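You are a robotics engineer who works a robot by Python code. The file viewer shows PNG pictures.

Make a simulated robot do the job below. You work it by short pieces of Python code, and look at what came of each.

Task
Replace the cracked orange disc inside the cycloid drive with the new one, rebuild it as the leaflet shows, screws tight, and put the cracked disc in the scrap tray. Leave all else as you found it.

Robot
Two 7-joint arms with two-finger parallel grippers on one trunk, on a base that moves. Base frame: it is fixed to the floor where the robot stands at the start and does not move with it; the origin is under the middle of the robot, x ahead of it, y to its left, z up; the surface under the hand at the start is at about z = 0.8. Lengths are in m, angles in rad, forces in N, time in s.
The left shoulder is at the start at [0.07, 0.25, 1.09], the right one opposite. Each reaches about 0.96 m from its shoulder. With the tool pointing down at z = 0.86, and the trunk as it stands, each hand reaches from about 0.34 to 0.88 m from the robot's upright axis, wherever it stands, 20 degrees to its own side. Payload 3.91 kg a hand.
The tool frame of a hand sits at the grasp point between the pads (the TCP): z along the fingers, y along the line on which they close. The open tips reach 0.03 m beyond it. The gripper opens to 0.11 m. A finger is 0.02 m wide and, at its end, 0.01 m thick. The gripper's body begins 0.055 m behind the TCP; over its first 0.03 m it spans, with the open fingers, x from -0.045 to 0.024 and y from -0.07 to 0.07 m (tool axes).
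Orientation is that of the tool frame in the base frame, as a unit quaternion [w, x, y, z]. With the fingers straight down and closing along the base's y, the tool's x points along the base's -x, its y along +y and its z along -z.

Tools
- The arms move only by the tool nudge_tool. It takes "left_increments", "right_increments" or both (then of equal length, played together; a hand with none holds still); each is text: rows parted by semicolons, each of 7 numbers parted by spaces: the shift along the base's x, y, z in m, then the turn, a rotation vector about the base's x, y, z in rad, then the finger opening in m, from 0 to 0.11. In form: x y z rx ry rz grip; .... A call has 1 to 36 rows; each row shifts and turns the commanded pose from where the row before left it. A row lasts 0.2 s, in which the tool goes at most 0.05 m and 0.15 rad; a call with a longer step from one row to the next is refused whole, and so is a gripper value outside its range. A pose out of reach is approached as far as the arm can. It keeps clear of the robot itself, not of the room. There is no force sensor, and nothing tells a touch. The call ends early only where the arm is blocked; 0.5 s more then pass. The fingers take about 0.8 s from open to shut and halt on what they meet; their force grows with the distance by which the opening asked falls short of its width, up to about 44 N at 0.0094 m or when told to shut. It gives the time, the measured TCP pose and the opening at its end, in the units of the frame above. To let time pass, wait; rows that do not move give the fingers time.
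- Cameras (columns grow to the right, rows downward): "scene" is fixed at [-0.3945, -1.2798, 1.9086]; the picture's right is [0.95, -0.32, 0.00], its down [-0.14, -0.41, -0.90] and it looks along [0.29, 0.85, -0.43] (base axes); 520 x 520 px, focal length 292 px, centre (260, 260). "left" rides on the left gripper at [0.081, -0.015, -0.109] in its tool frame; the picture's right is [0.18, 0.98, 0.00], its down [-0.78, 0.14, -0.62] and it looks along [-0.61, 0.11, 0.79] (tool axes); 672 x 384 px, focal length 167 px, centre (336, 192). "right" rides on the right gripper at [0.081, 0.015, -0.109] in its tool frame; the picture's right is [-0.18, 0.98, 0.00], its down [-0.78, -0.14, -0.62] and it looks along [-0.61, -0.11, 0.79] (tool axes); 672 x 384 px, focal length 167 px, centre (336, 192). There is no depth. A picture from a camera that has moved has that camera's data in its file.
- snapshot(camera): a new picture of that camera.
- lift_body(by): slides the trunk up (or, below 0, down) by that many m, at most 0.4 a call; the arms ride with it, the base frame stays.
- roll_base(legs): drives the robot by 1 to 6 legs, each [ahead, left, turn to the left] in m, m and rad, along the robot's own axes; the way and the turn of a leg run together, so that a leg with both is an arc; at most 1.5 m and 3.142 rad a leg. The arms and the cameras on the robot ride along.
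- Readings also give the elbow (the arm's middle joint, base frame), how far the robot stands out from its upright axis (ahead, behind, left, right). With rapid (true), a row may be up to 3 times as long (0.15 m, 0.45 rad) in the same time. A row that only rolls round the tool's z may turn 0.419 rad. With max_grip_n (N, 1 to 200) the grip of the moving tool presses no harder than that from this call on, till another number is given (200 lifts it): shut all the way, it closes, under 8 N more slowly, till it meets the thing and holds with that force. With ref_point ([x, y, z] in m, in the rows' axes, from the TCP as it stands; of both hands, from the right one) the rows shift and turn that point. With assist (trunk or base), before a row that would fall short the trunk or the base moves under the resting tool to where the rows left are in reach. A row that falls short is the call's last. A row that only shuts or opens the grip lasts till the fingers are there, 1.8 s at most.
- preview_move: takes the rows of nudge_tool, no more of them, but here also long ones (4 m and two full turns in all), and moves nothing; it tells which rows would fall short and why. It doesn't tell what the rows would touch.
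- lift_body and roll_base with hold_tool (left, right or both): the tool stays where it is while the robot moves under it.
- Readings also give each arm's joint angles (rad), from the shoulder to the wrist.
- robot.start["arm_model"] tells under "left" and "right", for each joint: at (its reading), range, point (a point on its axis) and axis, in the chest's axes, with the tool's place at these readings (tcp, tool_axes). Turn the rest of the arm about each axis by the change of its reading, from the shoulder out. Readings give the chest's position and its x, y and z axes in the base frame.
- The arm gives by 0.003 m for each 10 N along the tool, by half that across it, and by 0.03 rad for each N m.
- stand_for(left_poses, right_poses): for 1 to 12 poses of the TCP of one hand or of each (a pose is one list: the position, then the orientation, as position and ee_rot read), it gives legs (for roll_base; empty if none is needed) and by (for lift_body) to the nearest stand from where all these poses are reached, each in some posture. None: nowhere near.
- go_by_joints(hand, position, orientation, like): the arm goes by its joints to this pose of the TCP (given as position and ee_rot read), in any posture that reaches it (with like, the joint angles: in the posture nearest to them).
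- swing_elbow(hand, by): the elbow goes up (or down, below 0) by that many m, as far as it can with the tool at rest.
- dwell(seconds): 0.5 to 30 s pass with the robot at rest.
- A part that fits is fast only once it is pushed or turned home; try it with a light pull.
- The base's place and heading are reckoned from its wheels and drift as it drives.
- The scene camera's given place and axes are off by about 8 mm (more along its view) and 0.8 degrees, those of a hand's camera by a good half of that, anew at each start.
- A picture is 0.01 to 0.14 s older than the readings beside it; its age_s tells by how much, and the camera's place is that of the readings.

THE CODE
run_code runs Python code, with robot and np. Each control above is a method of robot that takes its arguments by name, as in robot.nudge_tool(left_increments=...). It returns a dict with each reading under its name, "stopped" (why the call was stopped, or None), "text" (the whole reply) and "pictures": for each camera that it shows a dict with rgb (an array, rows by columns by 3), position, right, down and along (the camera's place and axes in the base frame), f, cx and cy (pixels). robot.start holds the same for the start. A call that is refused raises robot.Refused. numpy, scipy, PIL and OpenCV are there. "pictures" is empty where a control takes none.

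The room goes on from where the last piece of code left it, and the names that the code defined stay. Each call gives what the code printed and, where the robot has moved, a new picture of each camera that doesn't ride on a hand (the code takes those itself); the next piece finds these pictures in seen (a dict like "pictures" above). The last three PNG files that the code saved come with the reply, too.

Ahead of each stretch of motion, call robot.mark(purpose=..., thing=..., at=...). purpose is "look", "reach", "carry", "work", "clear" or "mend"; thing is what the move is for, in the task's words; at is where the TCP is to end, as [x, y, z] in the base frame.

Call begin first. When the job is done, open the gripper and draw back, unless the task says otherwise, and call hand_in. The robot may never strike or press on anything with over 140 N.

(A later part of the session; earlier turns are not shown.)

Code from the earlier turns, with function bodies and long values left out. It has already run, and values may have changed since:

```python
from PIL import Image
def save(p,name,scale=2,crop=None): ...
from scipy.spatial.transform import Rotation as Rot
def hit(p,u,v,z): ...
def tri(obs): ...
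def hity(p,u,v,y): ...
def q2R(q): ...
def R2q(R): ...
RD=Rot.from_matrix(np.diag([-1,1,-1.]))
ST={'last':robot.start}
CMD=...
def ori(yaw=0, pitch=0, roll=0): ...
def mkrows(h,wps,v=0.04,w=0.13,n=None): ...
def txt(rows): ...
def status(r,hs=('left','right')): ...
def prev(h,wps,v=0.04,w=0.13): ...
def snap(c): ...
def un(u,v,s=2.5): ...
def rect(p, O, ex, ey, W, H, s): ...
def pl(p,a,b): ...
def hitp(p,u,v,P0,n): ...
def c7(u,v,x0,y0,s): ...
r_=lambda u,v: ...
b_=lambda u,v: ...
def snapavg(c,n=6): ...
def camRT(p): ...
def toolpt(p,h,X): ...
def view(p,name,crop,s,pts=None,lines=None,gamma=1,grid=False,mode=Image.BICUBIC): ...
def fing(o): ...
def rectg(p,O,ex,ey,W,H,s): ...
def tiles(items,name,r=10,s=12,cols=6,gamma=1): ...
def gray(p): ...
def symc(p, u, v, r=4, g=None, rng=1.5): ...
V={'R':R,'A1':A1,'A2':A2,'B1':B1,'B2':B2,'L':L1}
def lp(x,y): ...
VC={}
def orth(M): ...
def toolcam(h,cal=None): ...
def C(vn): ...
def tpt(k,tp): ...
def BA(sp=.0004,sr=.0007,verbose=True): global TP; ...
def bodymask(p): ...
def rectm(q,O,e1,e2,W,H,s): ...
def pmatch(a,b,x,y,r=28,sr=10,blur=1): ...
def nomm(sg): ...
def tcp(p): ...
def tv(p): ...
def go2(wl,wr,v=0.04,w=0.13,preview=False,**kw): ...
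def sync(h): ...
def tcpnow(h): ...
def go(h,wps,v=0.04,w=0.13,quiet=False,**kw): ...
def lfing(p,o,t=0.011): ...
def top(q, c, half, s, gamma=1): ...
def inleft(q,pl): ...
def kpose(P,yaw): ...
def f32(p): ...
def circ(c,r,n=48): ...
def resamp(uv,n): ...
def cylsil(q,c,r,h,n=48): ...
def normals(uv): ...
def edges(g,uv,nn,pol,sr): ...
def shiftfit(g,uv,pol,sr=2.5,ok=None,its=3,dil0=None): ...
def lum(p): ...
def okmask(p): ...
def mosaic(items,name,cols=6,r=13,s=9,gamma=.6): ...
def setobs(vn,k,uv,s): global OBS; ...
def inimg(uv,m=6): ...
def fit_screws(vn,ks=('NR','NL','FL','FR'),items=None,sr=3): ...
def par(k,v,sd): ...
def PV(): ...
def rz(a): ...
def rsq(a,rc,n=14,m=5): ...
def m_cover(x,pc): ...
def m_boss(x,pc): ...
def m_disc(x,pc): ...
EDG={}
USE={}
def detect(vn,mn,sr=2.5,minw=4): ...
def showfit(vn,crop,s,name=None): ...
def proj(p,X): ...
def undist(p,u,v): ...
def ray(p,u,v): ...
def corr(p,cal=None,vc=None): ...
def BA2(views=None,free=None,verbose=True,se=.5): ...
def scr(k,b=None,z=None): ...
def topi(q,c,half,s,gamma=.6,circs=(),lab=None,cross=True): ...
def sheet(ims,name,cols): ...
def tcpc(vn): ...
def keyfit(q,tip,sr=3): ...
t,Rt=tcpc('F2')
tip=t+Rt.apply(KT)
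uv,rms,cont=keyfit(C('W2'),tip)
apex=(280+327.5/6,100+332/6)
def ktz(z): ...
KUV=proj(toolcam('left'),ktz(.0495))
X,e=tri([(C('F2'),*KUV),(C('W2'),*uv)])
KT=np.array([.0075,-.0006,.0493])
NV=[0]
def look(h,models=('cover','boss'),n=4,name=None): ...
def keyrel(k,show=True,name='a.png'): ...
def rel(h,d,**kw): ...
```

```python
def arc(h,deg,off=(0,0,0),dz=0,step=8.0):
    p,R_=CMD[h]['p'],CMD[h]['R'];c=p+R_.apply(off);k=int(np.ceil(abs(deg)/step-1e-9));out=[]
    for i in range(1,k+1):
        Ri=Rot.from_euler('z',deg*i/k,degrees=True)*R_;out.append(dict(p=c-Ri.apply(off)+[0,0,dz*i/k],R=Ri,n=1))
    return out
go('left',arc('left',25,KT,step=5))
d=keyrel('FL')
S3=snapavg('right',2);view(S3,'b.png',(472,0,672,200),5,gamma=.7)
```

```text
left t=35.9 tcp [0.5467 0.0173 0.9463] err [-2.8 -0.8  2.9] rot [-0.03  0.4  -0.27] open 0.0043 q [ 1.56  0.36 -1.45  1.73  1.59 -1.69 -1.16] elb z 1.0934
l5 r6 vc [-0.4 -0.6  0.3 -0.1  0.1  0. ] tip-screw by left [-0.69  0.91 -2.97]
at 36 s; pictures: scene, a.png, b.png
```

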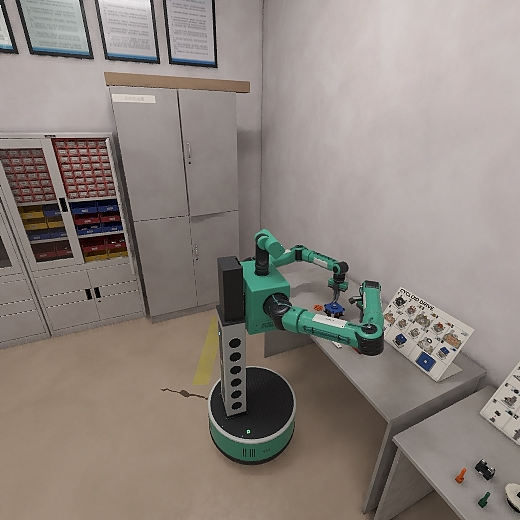

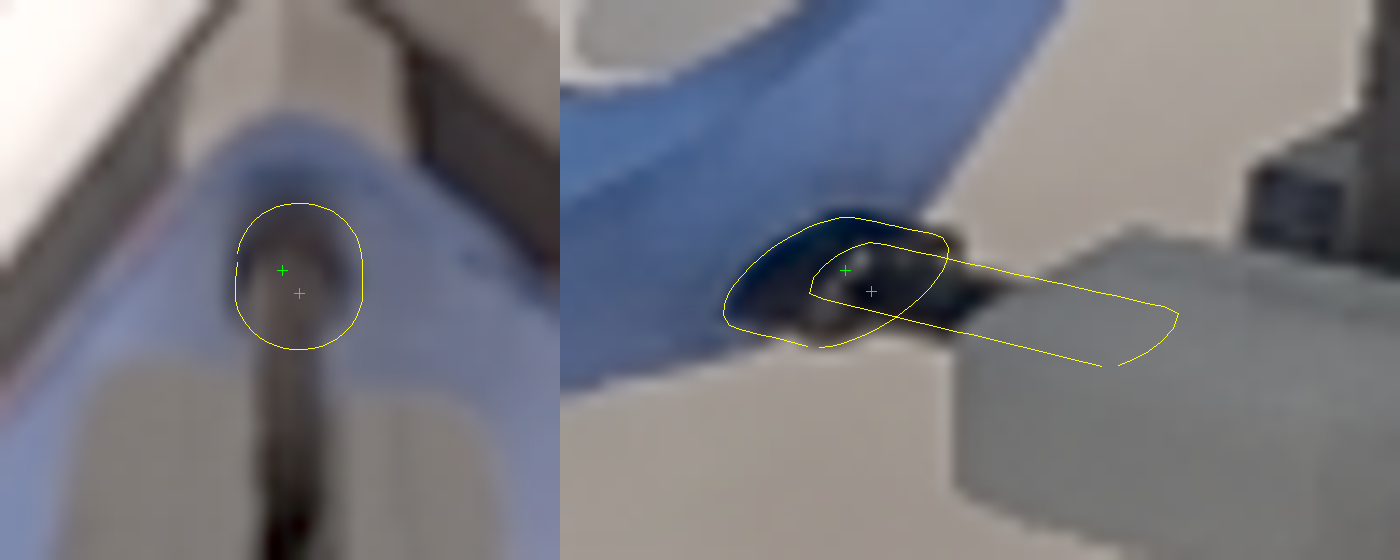

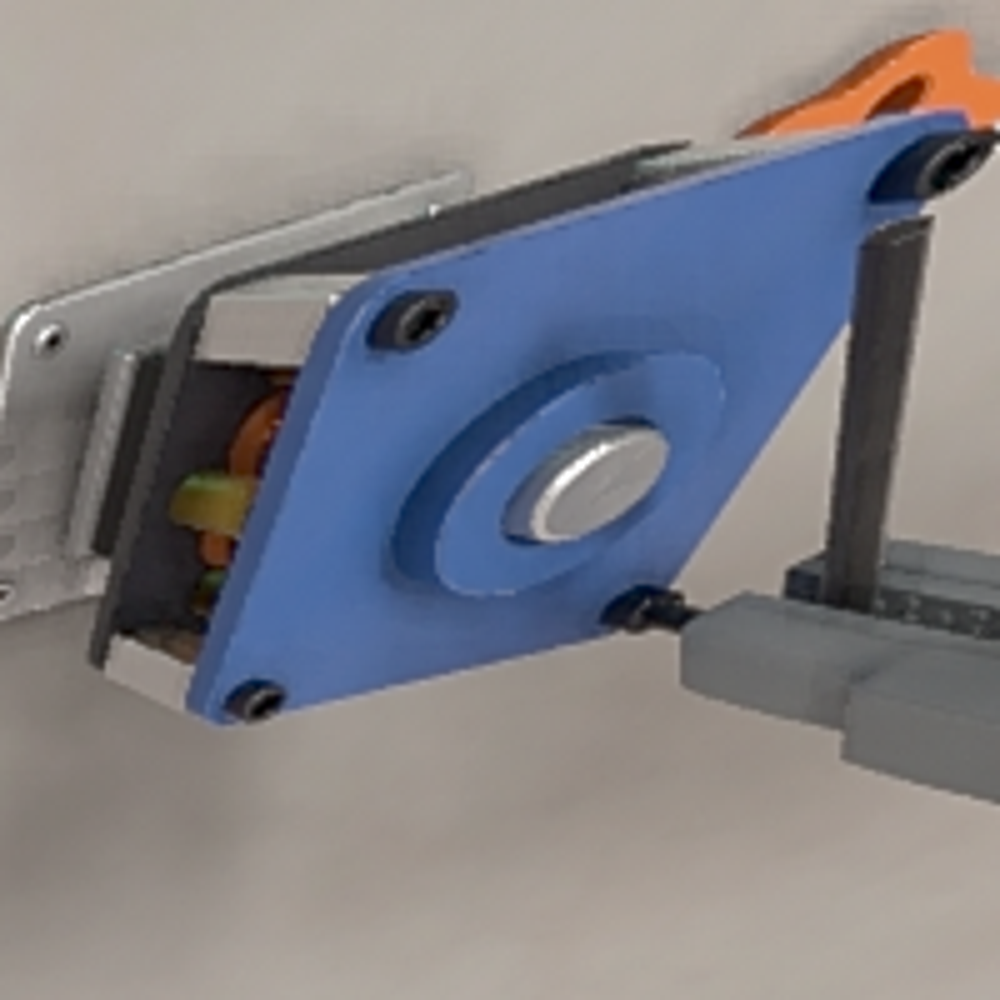

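```python
go('left',arc('left',55,KT,dz=.0001))
d=keyrel('FL',name='b.png')
go('left',arc('left',160,KT,dz=.0004))
d=keyrel('FL')
```

```text
left t=37.6 tcp [0.5527 0.0133 0.947 ] err [-3.1 -2.   3.4] rot [-0.26  0.44 -0.02] open 0.0043 q [ 1.56  0.35 -1.44  1.71  1.58 -1.69 -0.22] elb z 1.0939
l7 r8 vc [ 0.6  0.5 -0.5  0.1 -0.1  0. ] tip-screw by left [-0.1   0.67 -3.15]
left t=42.1 tcp [0.554  0.0281 0.9475] err [-3.3 -1.9  3.5] rot [-0.48  0.16 -0.  ] open 0.0043 q [ 1.56  0.39 -1.44  1.73  1.58 -1.68  2.56] elb z 1.0943
l9 r10 vc [ 0.9  0.9 -1.   0.1 -0.2 -0.1] tip-screw by left [ 0.33  0.98 -3.06]
at 42 s; pictures: scene, b.png, a.png
```

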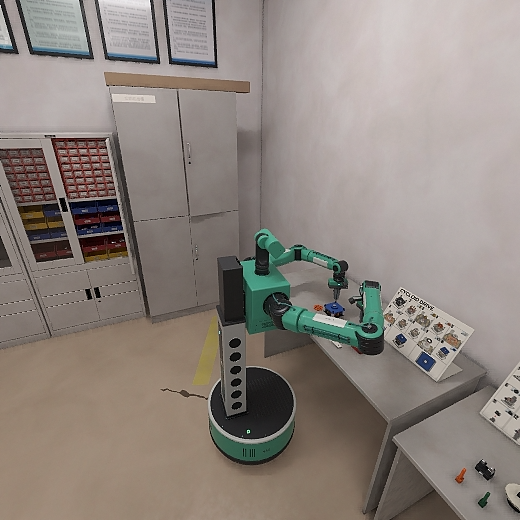

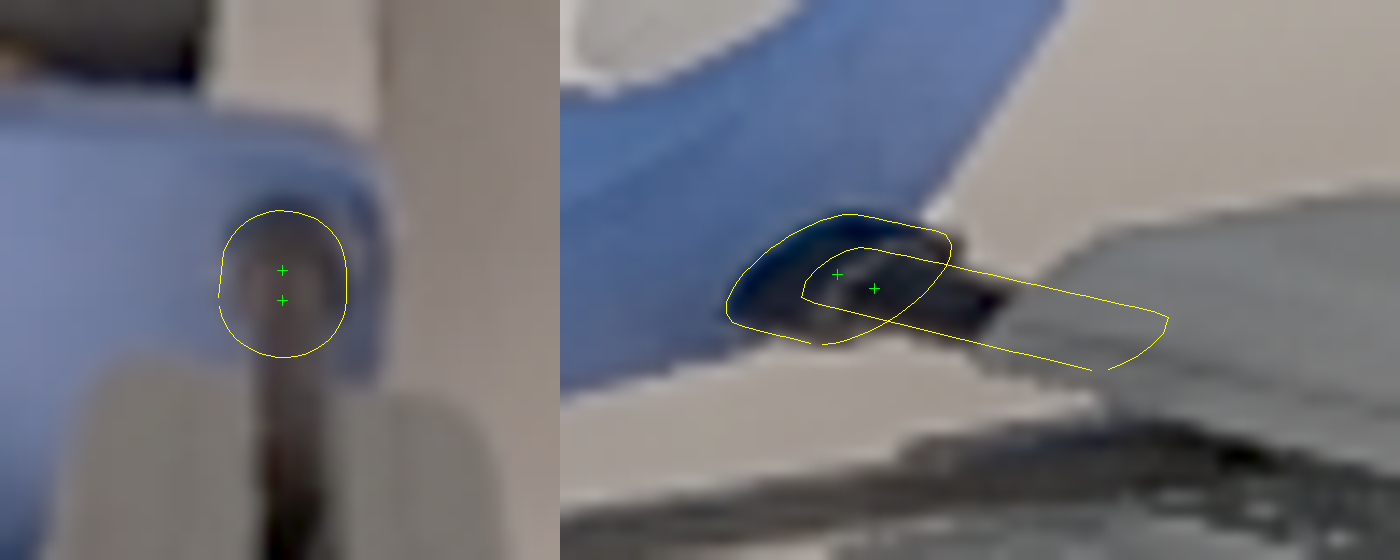

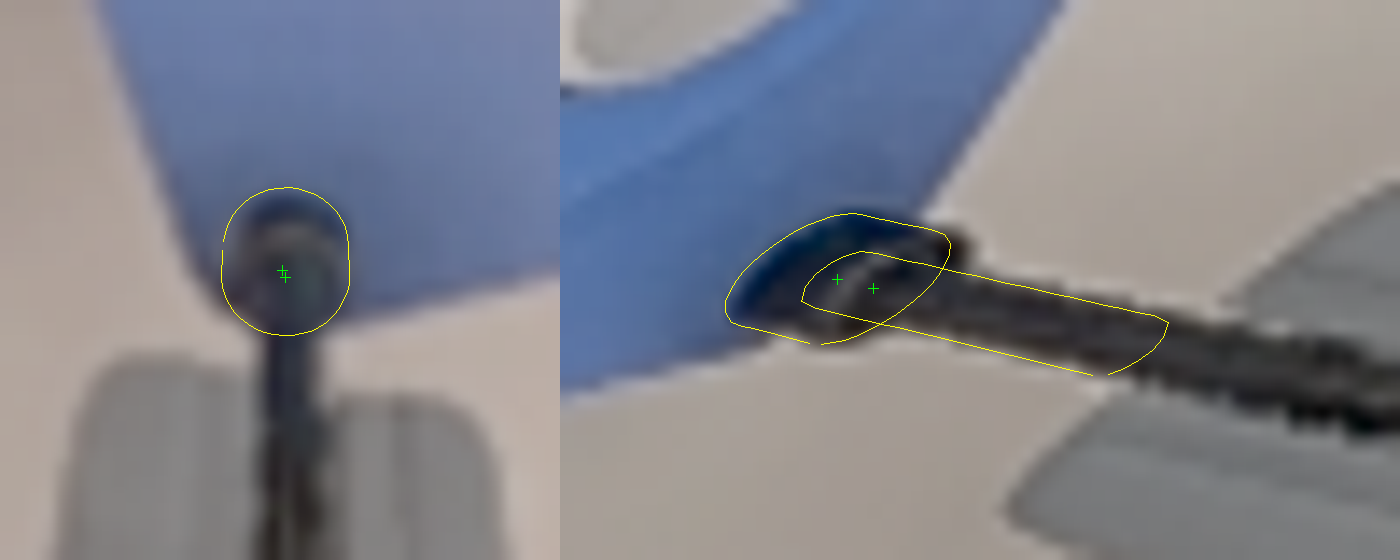

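```python
ctip=CMD['left']['p']+CMD['left']['R'].apply(KT);print((ctip-scr('FL'))*1e3)
KOFF=ctip-scr('FL');KOFF[2]=KOFF[2]-.0005+.0032   # command offset with the tip at the head's top
print(KOFF)
def to_screw(k,yaw,hover=.0028,lift=.011):
    robot.mark(purpose='reach',thing='cover screw (hex key)',at=list(kpose(scr(k),yaw)['p']))
    P1=scr(k)+KOFF
    y0=(CMD['left']['R']*RD.inv()).as_rotvec(degrees=True)[2]
    if abs(y0-YAWL[0])>180: y0+=360*np.sign(YAWL[0]-y0)
    c0=CMD['left']['p']+CMD['left']['R'].apply(KT);top0=np.r_[c0[:2],P1[2]+lift];top1=P1+[0,0,lift]
    nrow=int(max(np.ceil(abs(yaw-y0)/16),np.ceil(np.linalg.norm(top1-top0)/.02)))
    wp=[dict(**kpose((c0+top0)/2,y0),n=1),dict(**kpose(top0,y0),n=1)]
    wp+=[dict(**kpose(top0+(top1-top0)*(i/nrow),y0+(yaw-y0)*i/nrow),n=1) for i in range(1,nrow+1)]
    wp+=[dict(**kpose(P1+[0,0,hover],yaw),n=2)]
    YAWL[0]=yaw
    go('left',wp,rapid=True)
YAWL=[70]
to_screw('NL',-112)
d=keyrel('NL')
```

```text
[ 2.7487  2.3559 -5.6477]
[ 0.0027  0.0024 -0.0029]
left t=45.6 tcp [0.4739 0.0054 0.9514] err [-2.1 -2.5  1.9] rot [ 0.1  -0.03  0.01] open 0.0043 q [ 1.55  0.36 -1.4   1.93  1.6  -1.73 -0.38] elb z 1.0882
l11 r12 vc [ 0.7  0.6  0.   0.2 -0.2  0.1] tip-screw by left [1.4  0.55 1.79]
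at 46 s; pictures: scene, a.png
```

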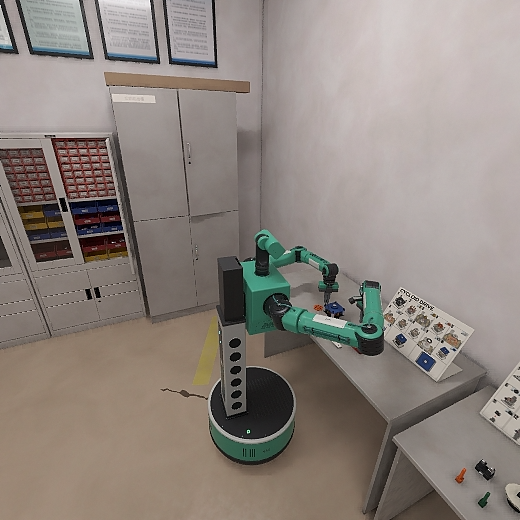

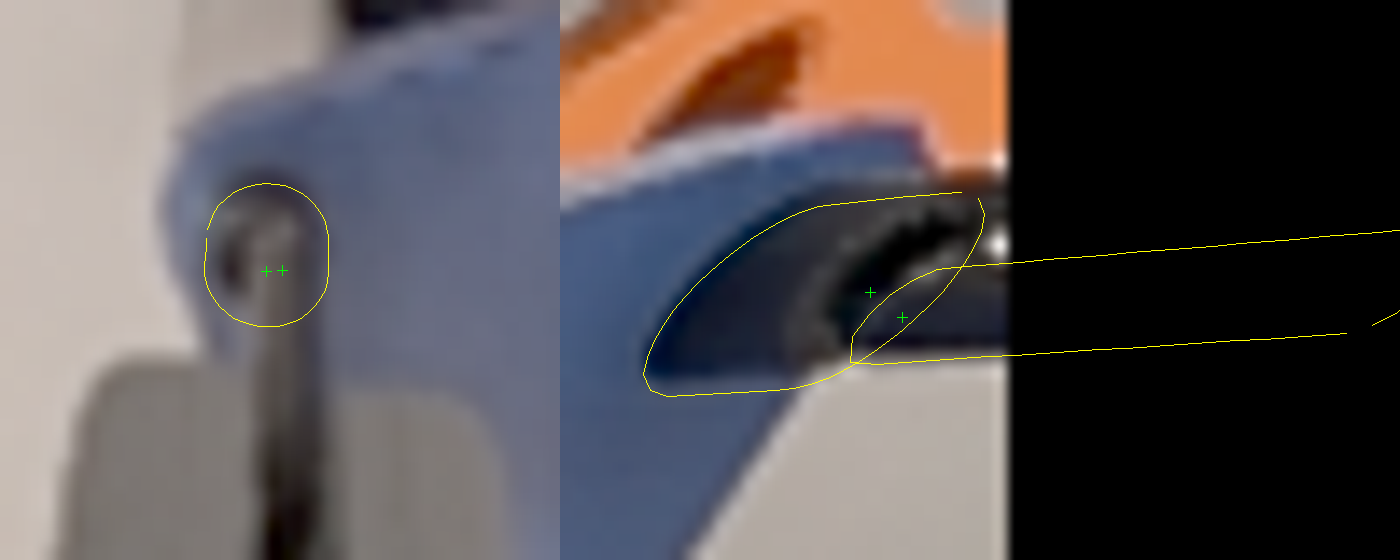

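```python
SB=.0389
robot.mark(purpose='work',thing='cover screw (loosen)',at=list(CMD['left']['p']+[0,0,-.0055]))
go('left',[rel('left',[-1.4,0.2,-0.5],n=1),rel('left',[-1.4,0.2,-5.6],n=3)])
d=keyrel('NL')
```

```text
left t=46.6 tcp [0.4728 0.006  0.9459] err [-1.8 -2.   2.1] rot [-0.08  0.12  0.04] open 0.0043 q [ 1.54  0.36 -1.41  1.94  1.6  -1.72 -0.38] elb z 1.0832
l13 r14 vc [ 0.1 -0.3 -0.2  0.1 -0.1  0.1] tip-screw by left [-0.24 -0.02 -3.83]
at 47 s; pictures: scene, a.png
```

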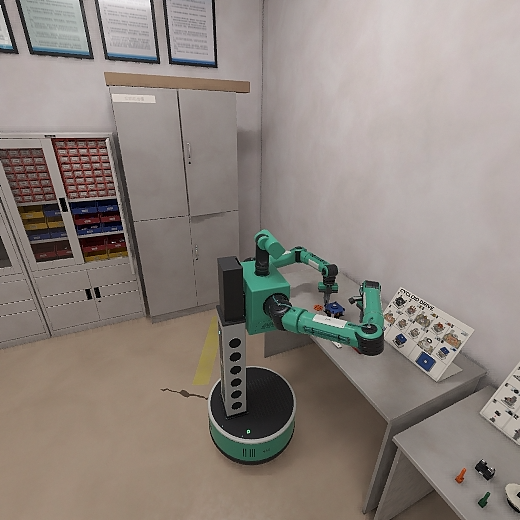

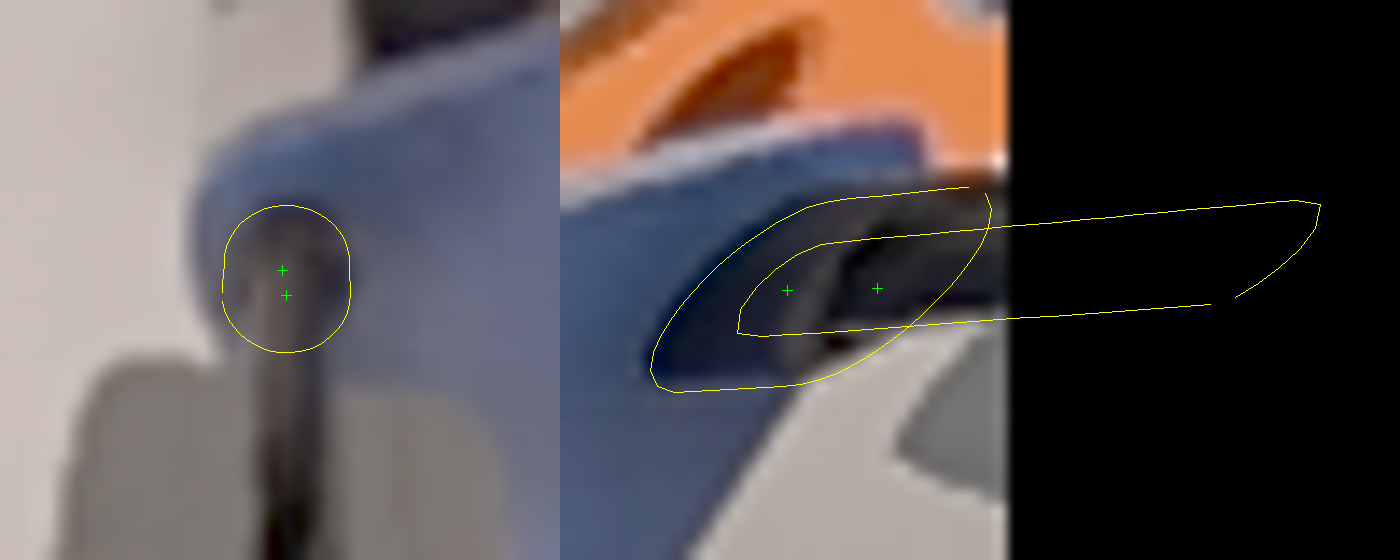

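```python
KREC={'FL':ctip.copy()}
KREC['NL']=CMD['left']['p']+CMD['left']['R'].apply(KT)
go('left',arc('left',120,KT,dz=.0002));YAWL[0]=8
d=keyrel('NL',name='b.png')
KOFF[:2]=(KREC['NL']-scr('NL'))[:2];print(KOFF)
to_screw('NR',-112)
d=keyrel('NR')
```

```text
left t=50.0 tcp [0.4813 0.0145 0.9461] err [-2.9 -2.3  2.1] rot [-0.18 -0.   -0.18] open 0.0043 q [ 1.55  0.39 -1.42  1.93  1.6  -1.7   1.68] elb z 1.0874
l15 r16 vc [ 1.3  0.1  1.3 -0.  -0.4  0. ] tip-screw by left [ 0.06 -0.   -2.16]
[ 0.0016  0.0024 -0.0029]
left t=52.8 tcp [ 0.4796 -0.0709  0.9502] err [-2.9 -1.5  0.8] rot [-0.22 -0.23  0.05] open 0.0043 q [ 1.54  0.17 -1.41  1.78  1.57 -1.72 -0.35] elb z 1.0882
l17 r18 vc [ 1.1 -0.5  0.9 -0.2 -0.2 -0. ] tip-screw by left [0.02 0.16 1.55]
at 53 s; pictures: scene, b.png, a.png
```

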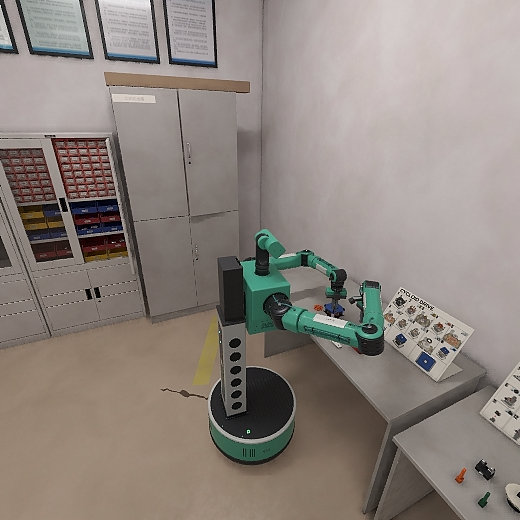

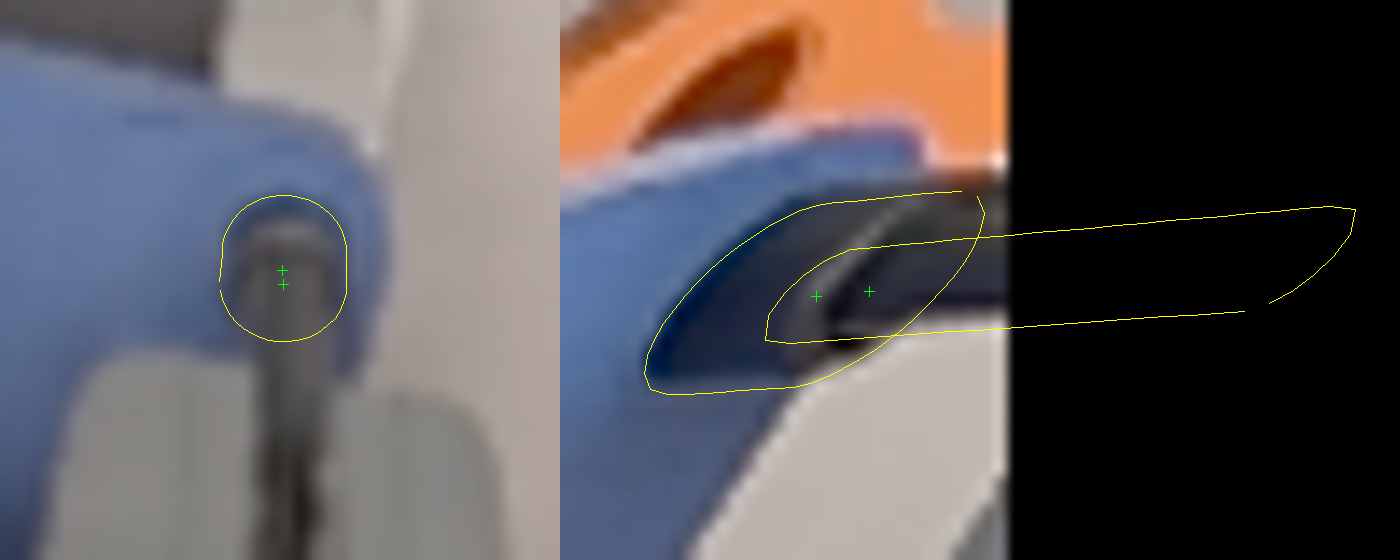

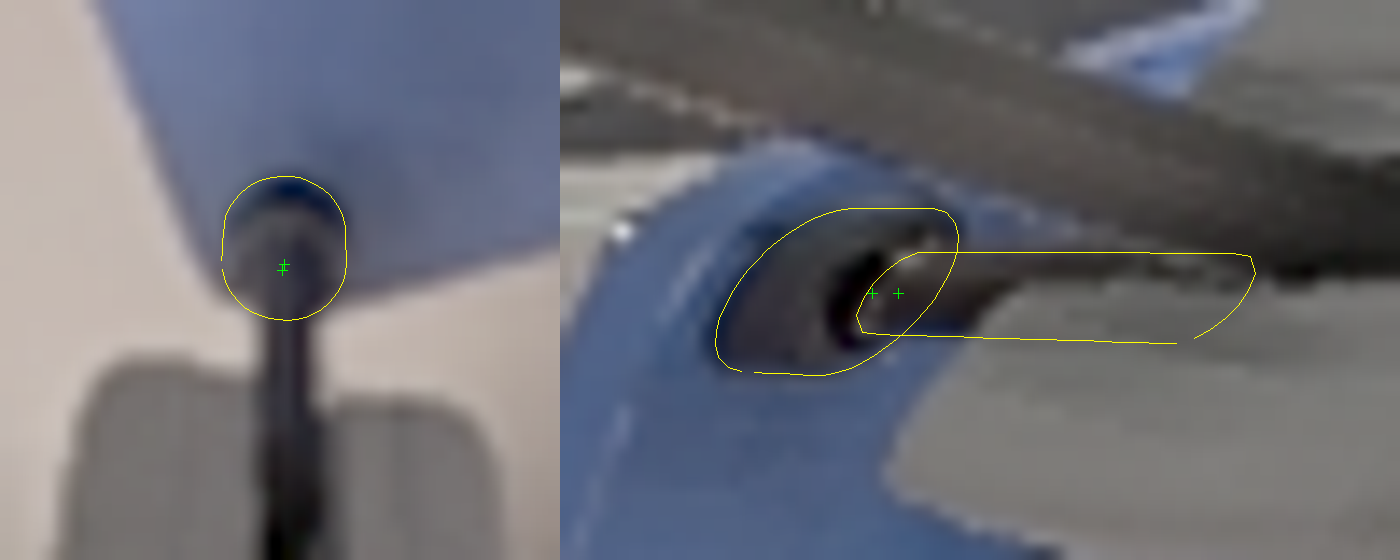

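```python
robot.mark(purpose='work',thing='cover screw (loosen)',at=list(CMD['left']['p']+[0,0,-.0055]))
go('left',[rel('left',[0,0,-5.5],n=3)])
d=keyrel('NR',name='c.png')
if d[2]<-.002:
    KREC['NR']=CMD['left']['p']+CMD['left']['R'].apply(KT)
    go('left',arc('left',120,KT,dz=.0002));YAWL[0]=8
    d=keyrel('NR',name='b.png')
    KOFF[:2]=[.0025,.0024]
    to_screw('FR',-112)
    d=keyrel('FR')
```

```text
left t=53.9 tcp [ 0.4799 -0.0718  0.9472] err [-2.6 -2.5  3.2] rot [0.05 0.17 0.09] open 0.0043 q [ 1.54  0.17 -1.42  1.77  1.57 -1.72 -0.35] elb z 1.0859
l19 r20 vc [ 1.  -0.5  0.  -0.1 -0.1 -0.1] tip-screw by left [-0.16 -0.63 -2.42]
left t=57.2 tcp [ 0.4896 -0.0614  0.9461] err [-2.4 -0.9  1.9] rot [-0.54  0.07 -0.23] open 0.0043 q [ 1.53  0.19 -1.42  1.77  1.55 -1.71  1.71] elb z 1.0818
l21 r22 vc [ 1.4 -0.7  0.5 -0.1 -0.3 -0.1] tip-screw by left [ 0.54  0.32 -2.99]
left t=59.9 tcp [ 0.5579 -0.0621  0.9525] err [-2.9 -0.6  3. ] rot [-0.02 -0.24 -0.01] open 0.0043 q [ 1.55  0.17 -1.42  1.56  1.54 -1.71 -0.56] elb z 1.095
l23 r24 vc [ 0.1 -1.  -0.6 -0.2  0.  -0. ] tip-screw by left [-0.08  0.75  2.23]
at 60 s; pictures: scene, c.png, b.png, a.png
```

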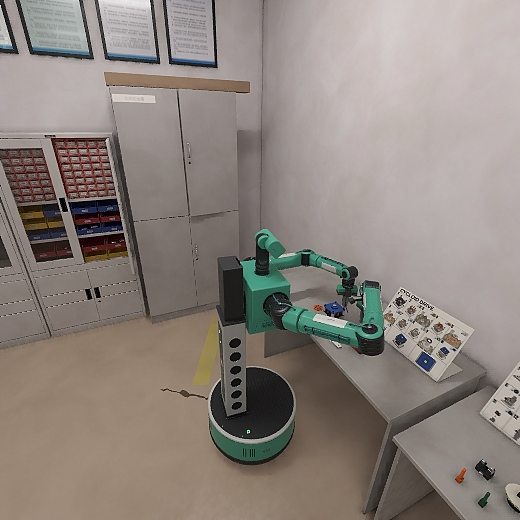

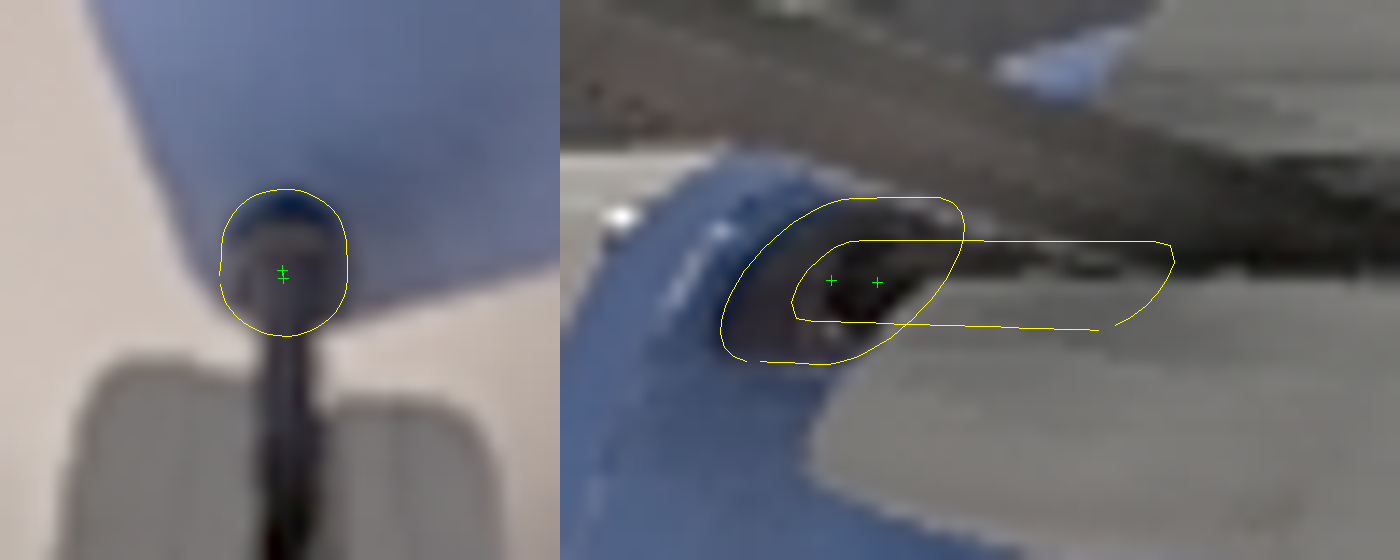

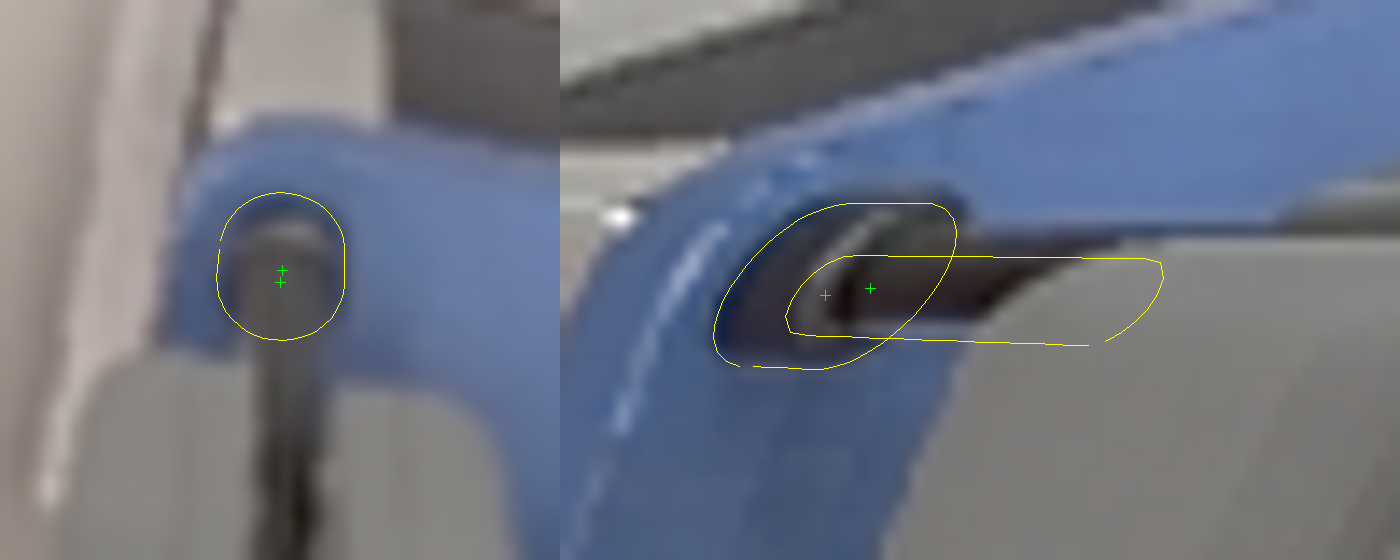

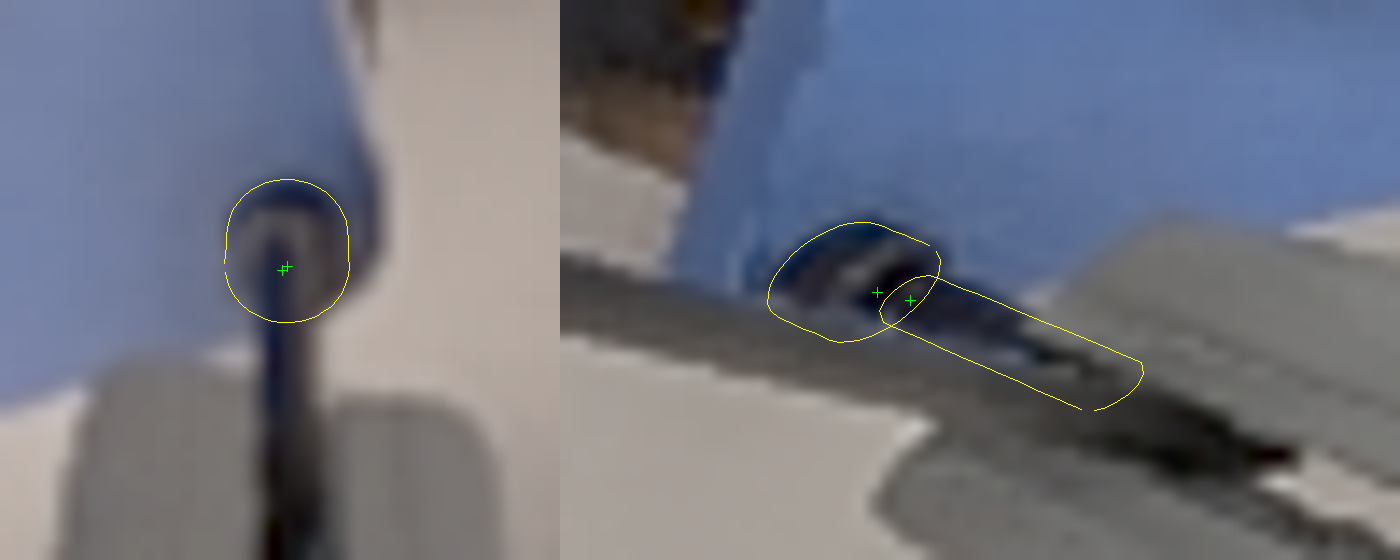

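```python
robot.mark(purpose='work',thing='cover screw (loosen)',at=list(CMD['left']['p']+[0,0,-.0055]))
go('left',[rel('left',[0.2,-0.5,-5.8],n=3)])
d=keyrel('FR',name='c.png')
if d[2]<-.002:
    KREC['FR']=CMD['left']['p']+CMD['left']['R'].apply(KT)
    go('left',arc('left',120,KT,dz=.0002));YAWL[0]=8
    d=keyrel('FR',name='b.png')
print(KREC)
print(ST['move']['text'])
```

```text
left t=60.6 tcp [ 0.558  -0.0635  0.9498] err [-3.  -1.5  6.2] rot [ 0.14 -0.33  0.07] open 0.0043 q [ 1.55  0.16 -1.42  1.56  1.54 -1.71 -0.56] elb z 1.0922
l25 r26 vc [ 0.4  0.4 -0.1  0.   0.  -0.1] tip-screw by left [0.32 0.94 0.15]
{'FL': array([0.5553, 0.0228, 0.8947]), 'NL': array([0.4769, 0.0152, 0.8946]), 'NR': array([ 0.4847, -0.0622,  0.8947])}
t: 60.6
left_position: [0.5572, -0.063, 0.9503]
left_ee_rot: [0.001, 0.829, 0.56, 0.002]
left_opening: 0.0043
left_joint angles: [1.548, 0.164, -1.424, 1.559, 1.538, -1.712, -0.564]
left_elbow: [0.4671, 0.2955, 1.0922]
right_position: [0.5205, -0.2854, 0.9881]
right_ee_rot: [0.0, -0.001, 1.0, 0.0]
right_opening: 0.03
right_joint angles: [1.869, 1.007, -1.709, 1.983, -1.382, 1.611, -2.175]
right_elbow: [0.2895, -0.5746, 1.1616]
left joints allow a turn about the tool's z of: [2.269, -3.491]
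trunk travel left (down, up): [-0.534, 0.406]
robot x, y, heading: [0.0003, 0.0016, -0.001]
stands out: [0.619, 0.29, 0.361, 0.654]
chest position: [0.0038, -0.0016, 1.097]
chest axes: [[1.0, 0.0001, -0.0033], [-0.0001, 1.0, 0.0012], [0.0033, -0.0012, 1.0]]
at 61 s; pictures: scene, c.png
```

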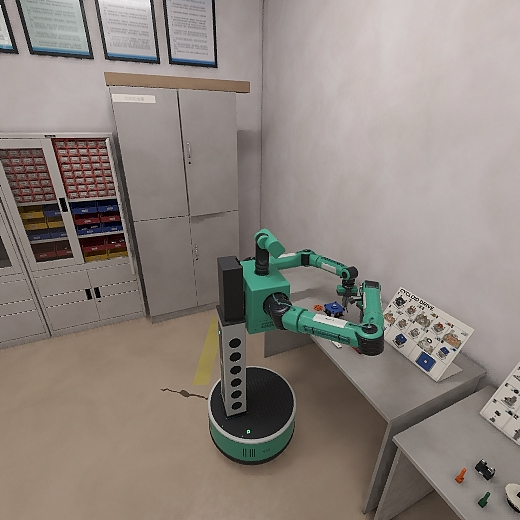

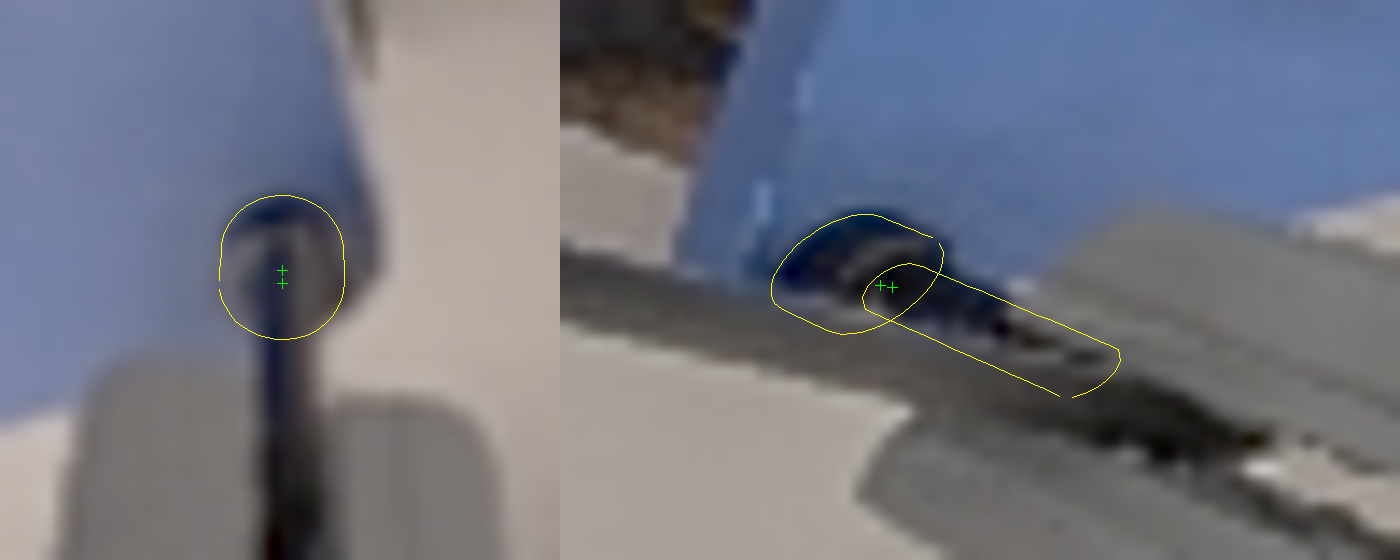

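```python
wp=arc('left',56,KT,step=7)
for i,w in enumerate(wp): w['p']=w['p']+np.array([-.0002,-.0008,.0005])*min(1,(i+1)/3)
go('left',wp);YAWL[0]=-56
d=keyrel('FR',name='c.png')
```

```text
left t=62.6 tcp [ 0.5654 -0.0642  0.9458] err [-2.3 -2.7  1.6] rot [ 0.35  0.16 -0.14] open 0.0043 q [ 1.54  0.16 -1.43  1.53  1.53 -1.71  0.39] elb z 1.0903
l27 r28 vc [ 0.2  0.7  0.3  0.1 -0.1 -0. ] tip-screw by left [ 0.27 -0.63 -3.51]
at 63 s; pictures: scene, c.png
```

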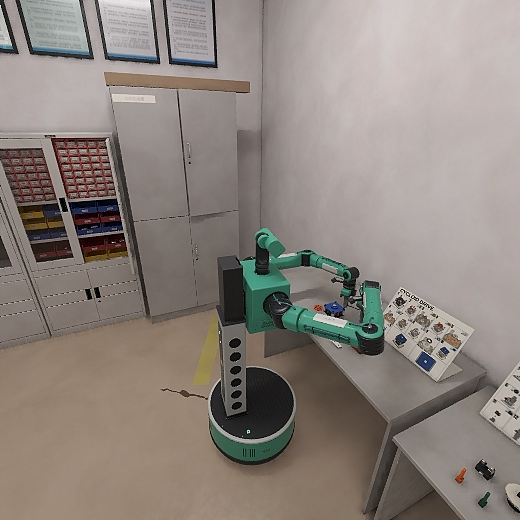

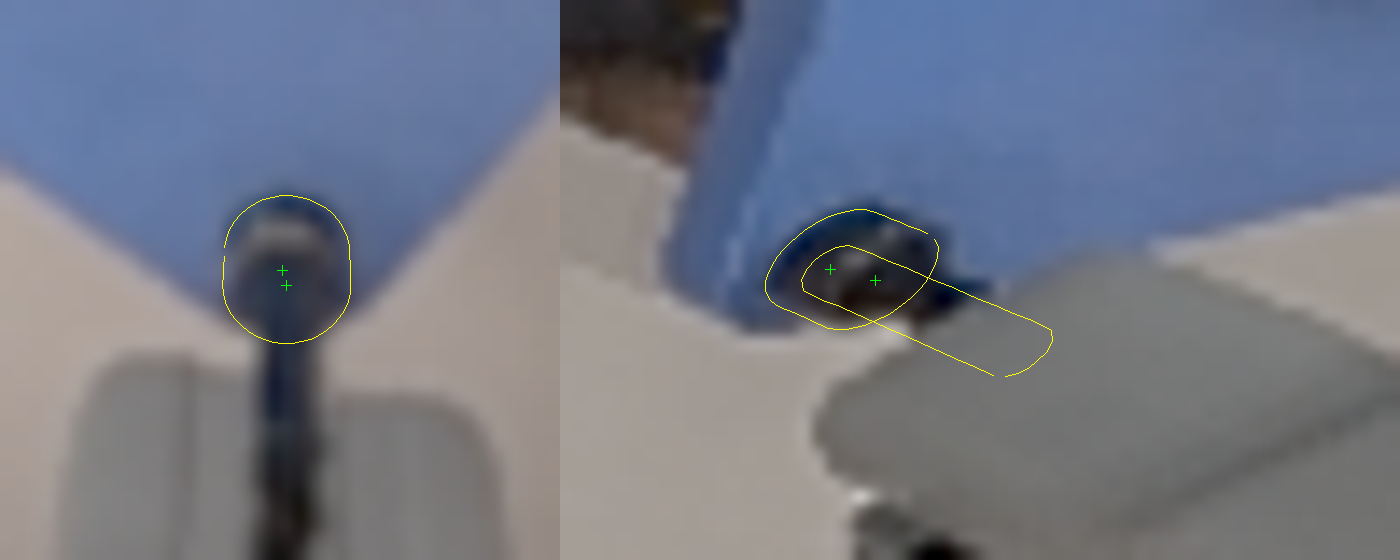

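```python
KREC['FR']=CMD['left']['p']+CMD['left']['R'].apply(KT)
go('left',arc('left',88,KT,dz=.0002));YAWL[0]=32
d=keyrel('FR',name='c.png')
robot.mark(purpose='clear',thing='hex key',at=[0.47,0.25,0.985])
LPARK=np.array([0.47,0.25,0.985])
go('left',[rel('left',[0,0,12],n=2),rel('left',[-5,15,36],n=1),dict(p=LPARK,R=ori(-35),n=8)])
o1=look('left')
YAWR=[0.]
def travel(h,pts,yaw=None,g=None,v=.035,wdeg=20,Y=None):
    # a flowing path through pts, turning the wrist and setting the fingers on the way
    Y=YAWR if h=='right' else YAWL
    P_=np.vstack([CMD[h]['p']]+[np.array(p,float) for p in pts]);s=np.r_[0,np.cumsum(np.linalg.norm(np.diff(P_,axis=0),axis=1))]
    y0=Y[0];y1=y0 if yaw is None else yaw
    k=int(max(1,np.ceil(s[-1]/v),np.ceil(abs(y1-y0)/wdeg)));out=[]
    for i in range(1,k+1):
        f=i/k;w=dict(p=np.array([np.interp(f*s[-1],s,P_[:,j]) for j in range(3)]),R=ori(y0+(y1-y0)*f),n=1)
        if g is not None: w['g']=g
        out.append(w)
    Y[0]=y1;return out
tgt=scr('NR')+[0,0,.026]
robot.mark(purpose='reach',thing='cover screw',at=list(tgt))
wp=travel('right',[tgt+[0,-.03,.04],tgt+[0,0,.022]],yaw=-255,g=.02)+[dict(p=tgt+[0,0,.009],n=2)]
go('right',wp,rapid=True)
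a=look('right');b=look('left')
print(tcpc(a)[0]-scr('NR'),VC[a]*1e3,VC[b]*1e3)
save(V[a],'a.png',2);save(V[b],'b.png',2)
```

```text
left t=65.2 tcp [ 0.5664 -0.0531  0.9472] err [-2.7 -1.9  2.8] rot [ 0.04  0.07 -0.1 ] open 0.0043 q [ 1.52  0.18 -1.4   1.55  1.51 -1.73  1.92] elb z 1.085
l29 r30 vc [ 1.   0.6  0.4  0.2 -0.1 -0. ] tip-screw by left [ 0.8  -0.2  -2.05]
left t=67.9 tcp [0.4697 0.2511 0.9864] err [-0.3  1.1  1.4] rot [ 0.32  0.1  -0.14] open 0.0043 q [ 1.52  0.99 -1.26  2.14  1.69 -1.82  0.56] elb z 1.0883
right t=72.0 tcp [ 0.4864 -0.0626  0.9345] err [ 3.3  1.9 -0.8] rot [0.03 0.11 0.08] open 0.02 q [ 2.04  0.45 -2.    1.99 -1.26  1.22  2.71] elb z 1.2504
[0.003  0.0026 0.0338] [-0.2764  0.7038 -0.4783  0.0324  0.0829  0.0511] [ 0.738  -0.6249  1.2217 -0.4987 -0.2803  0.1392]
at 72 s; pictures: scene, c.png, a.png, b.png
```

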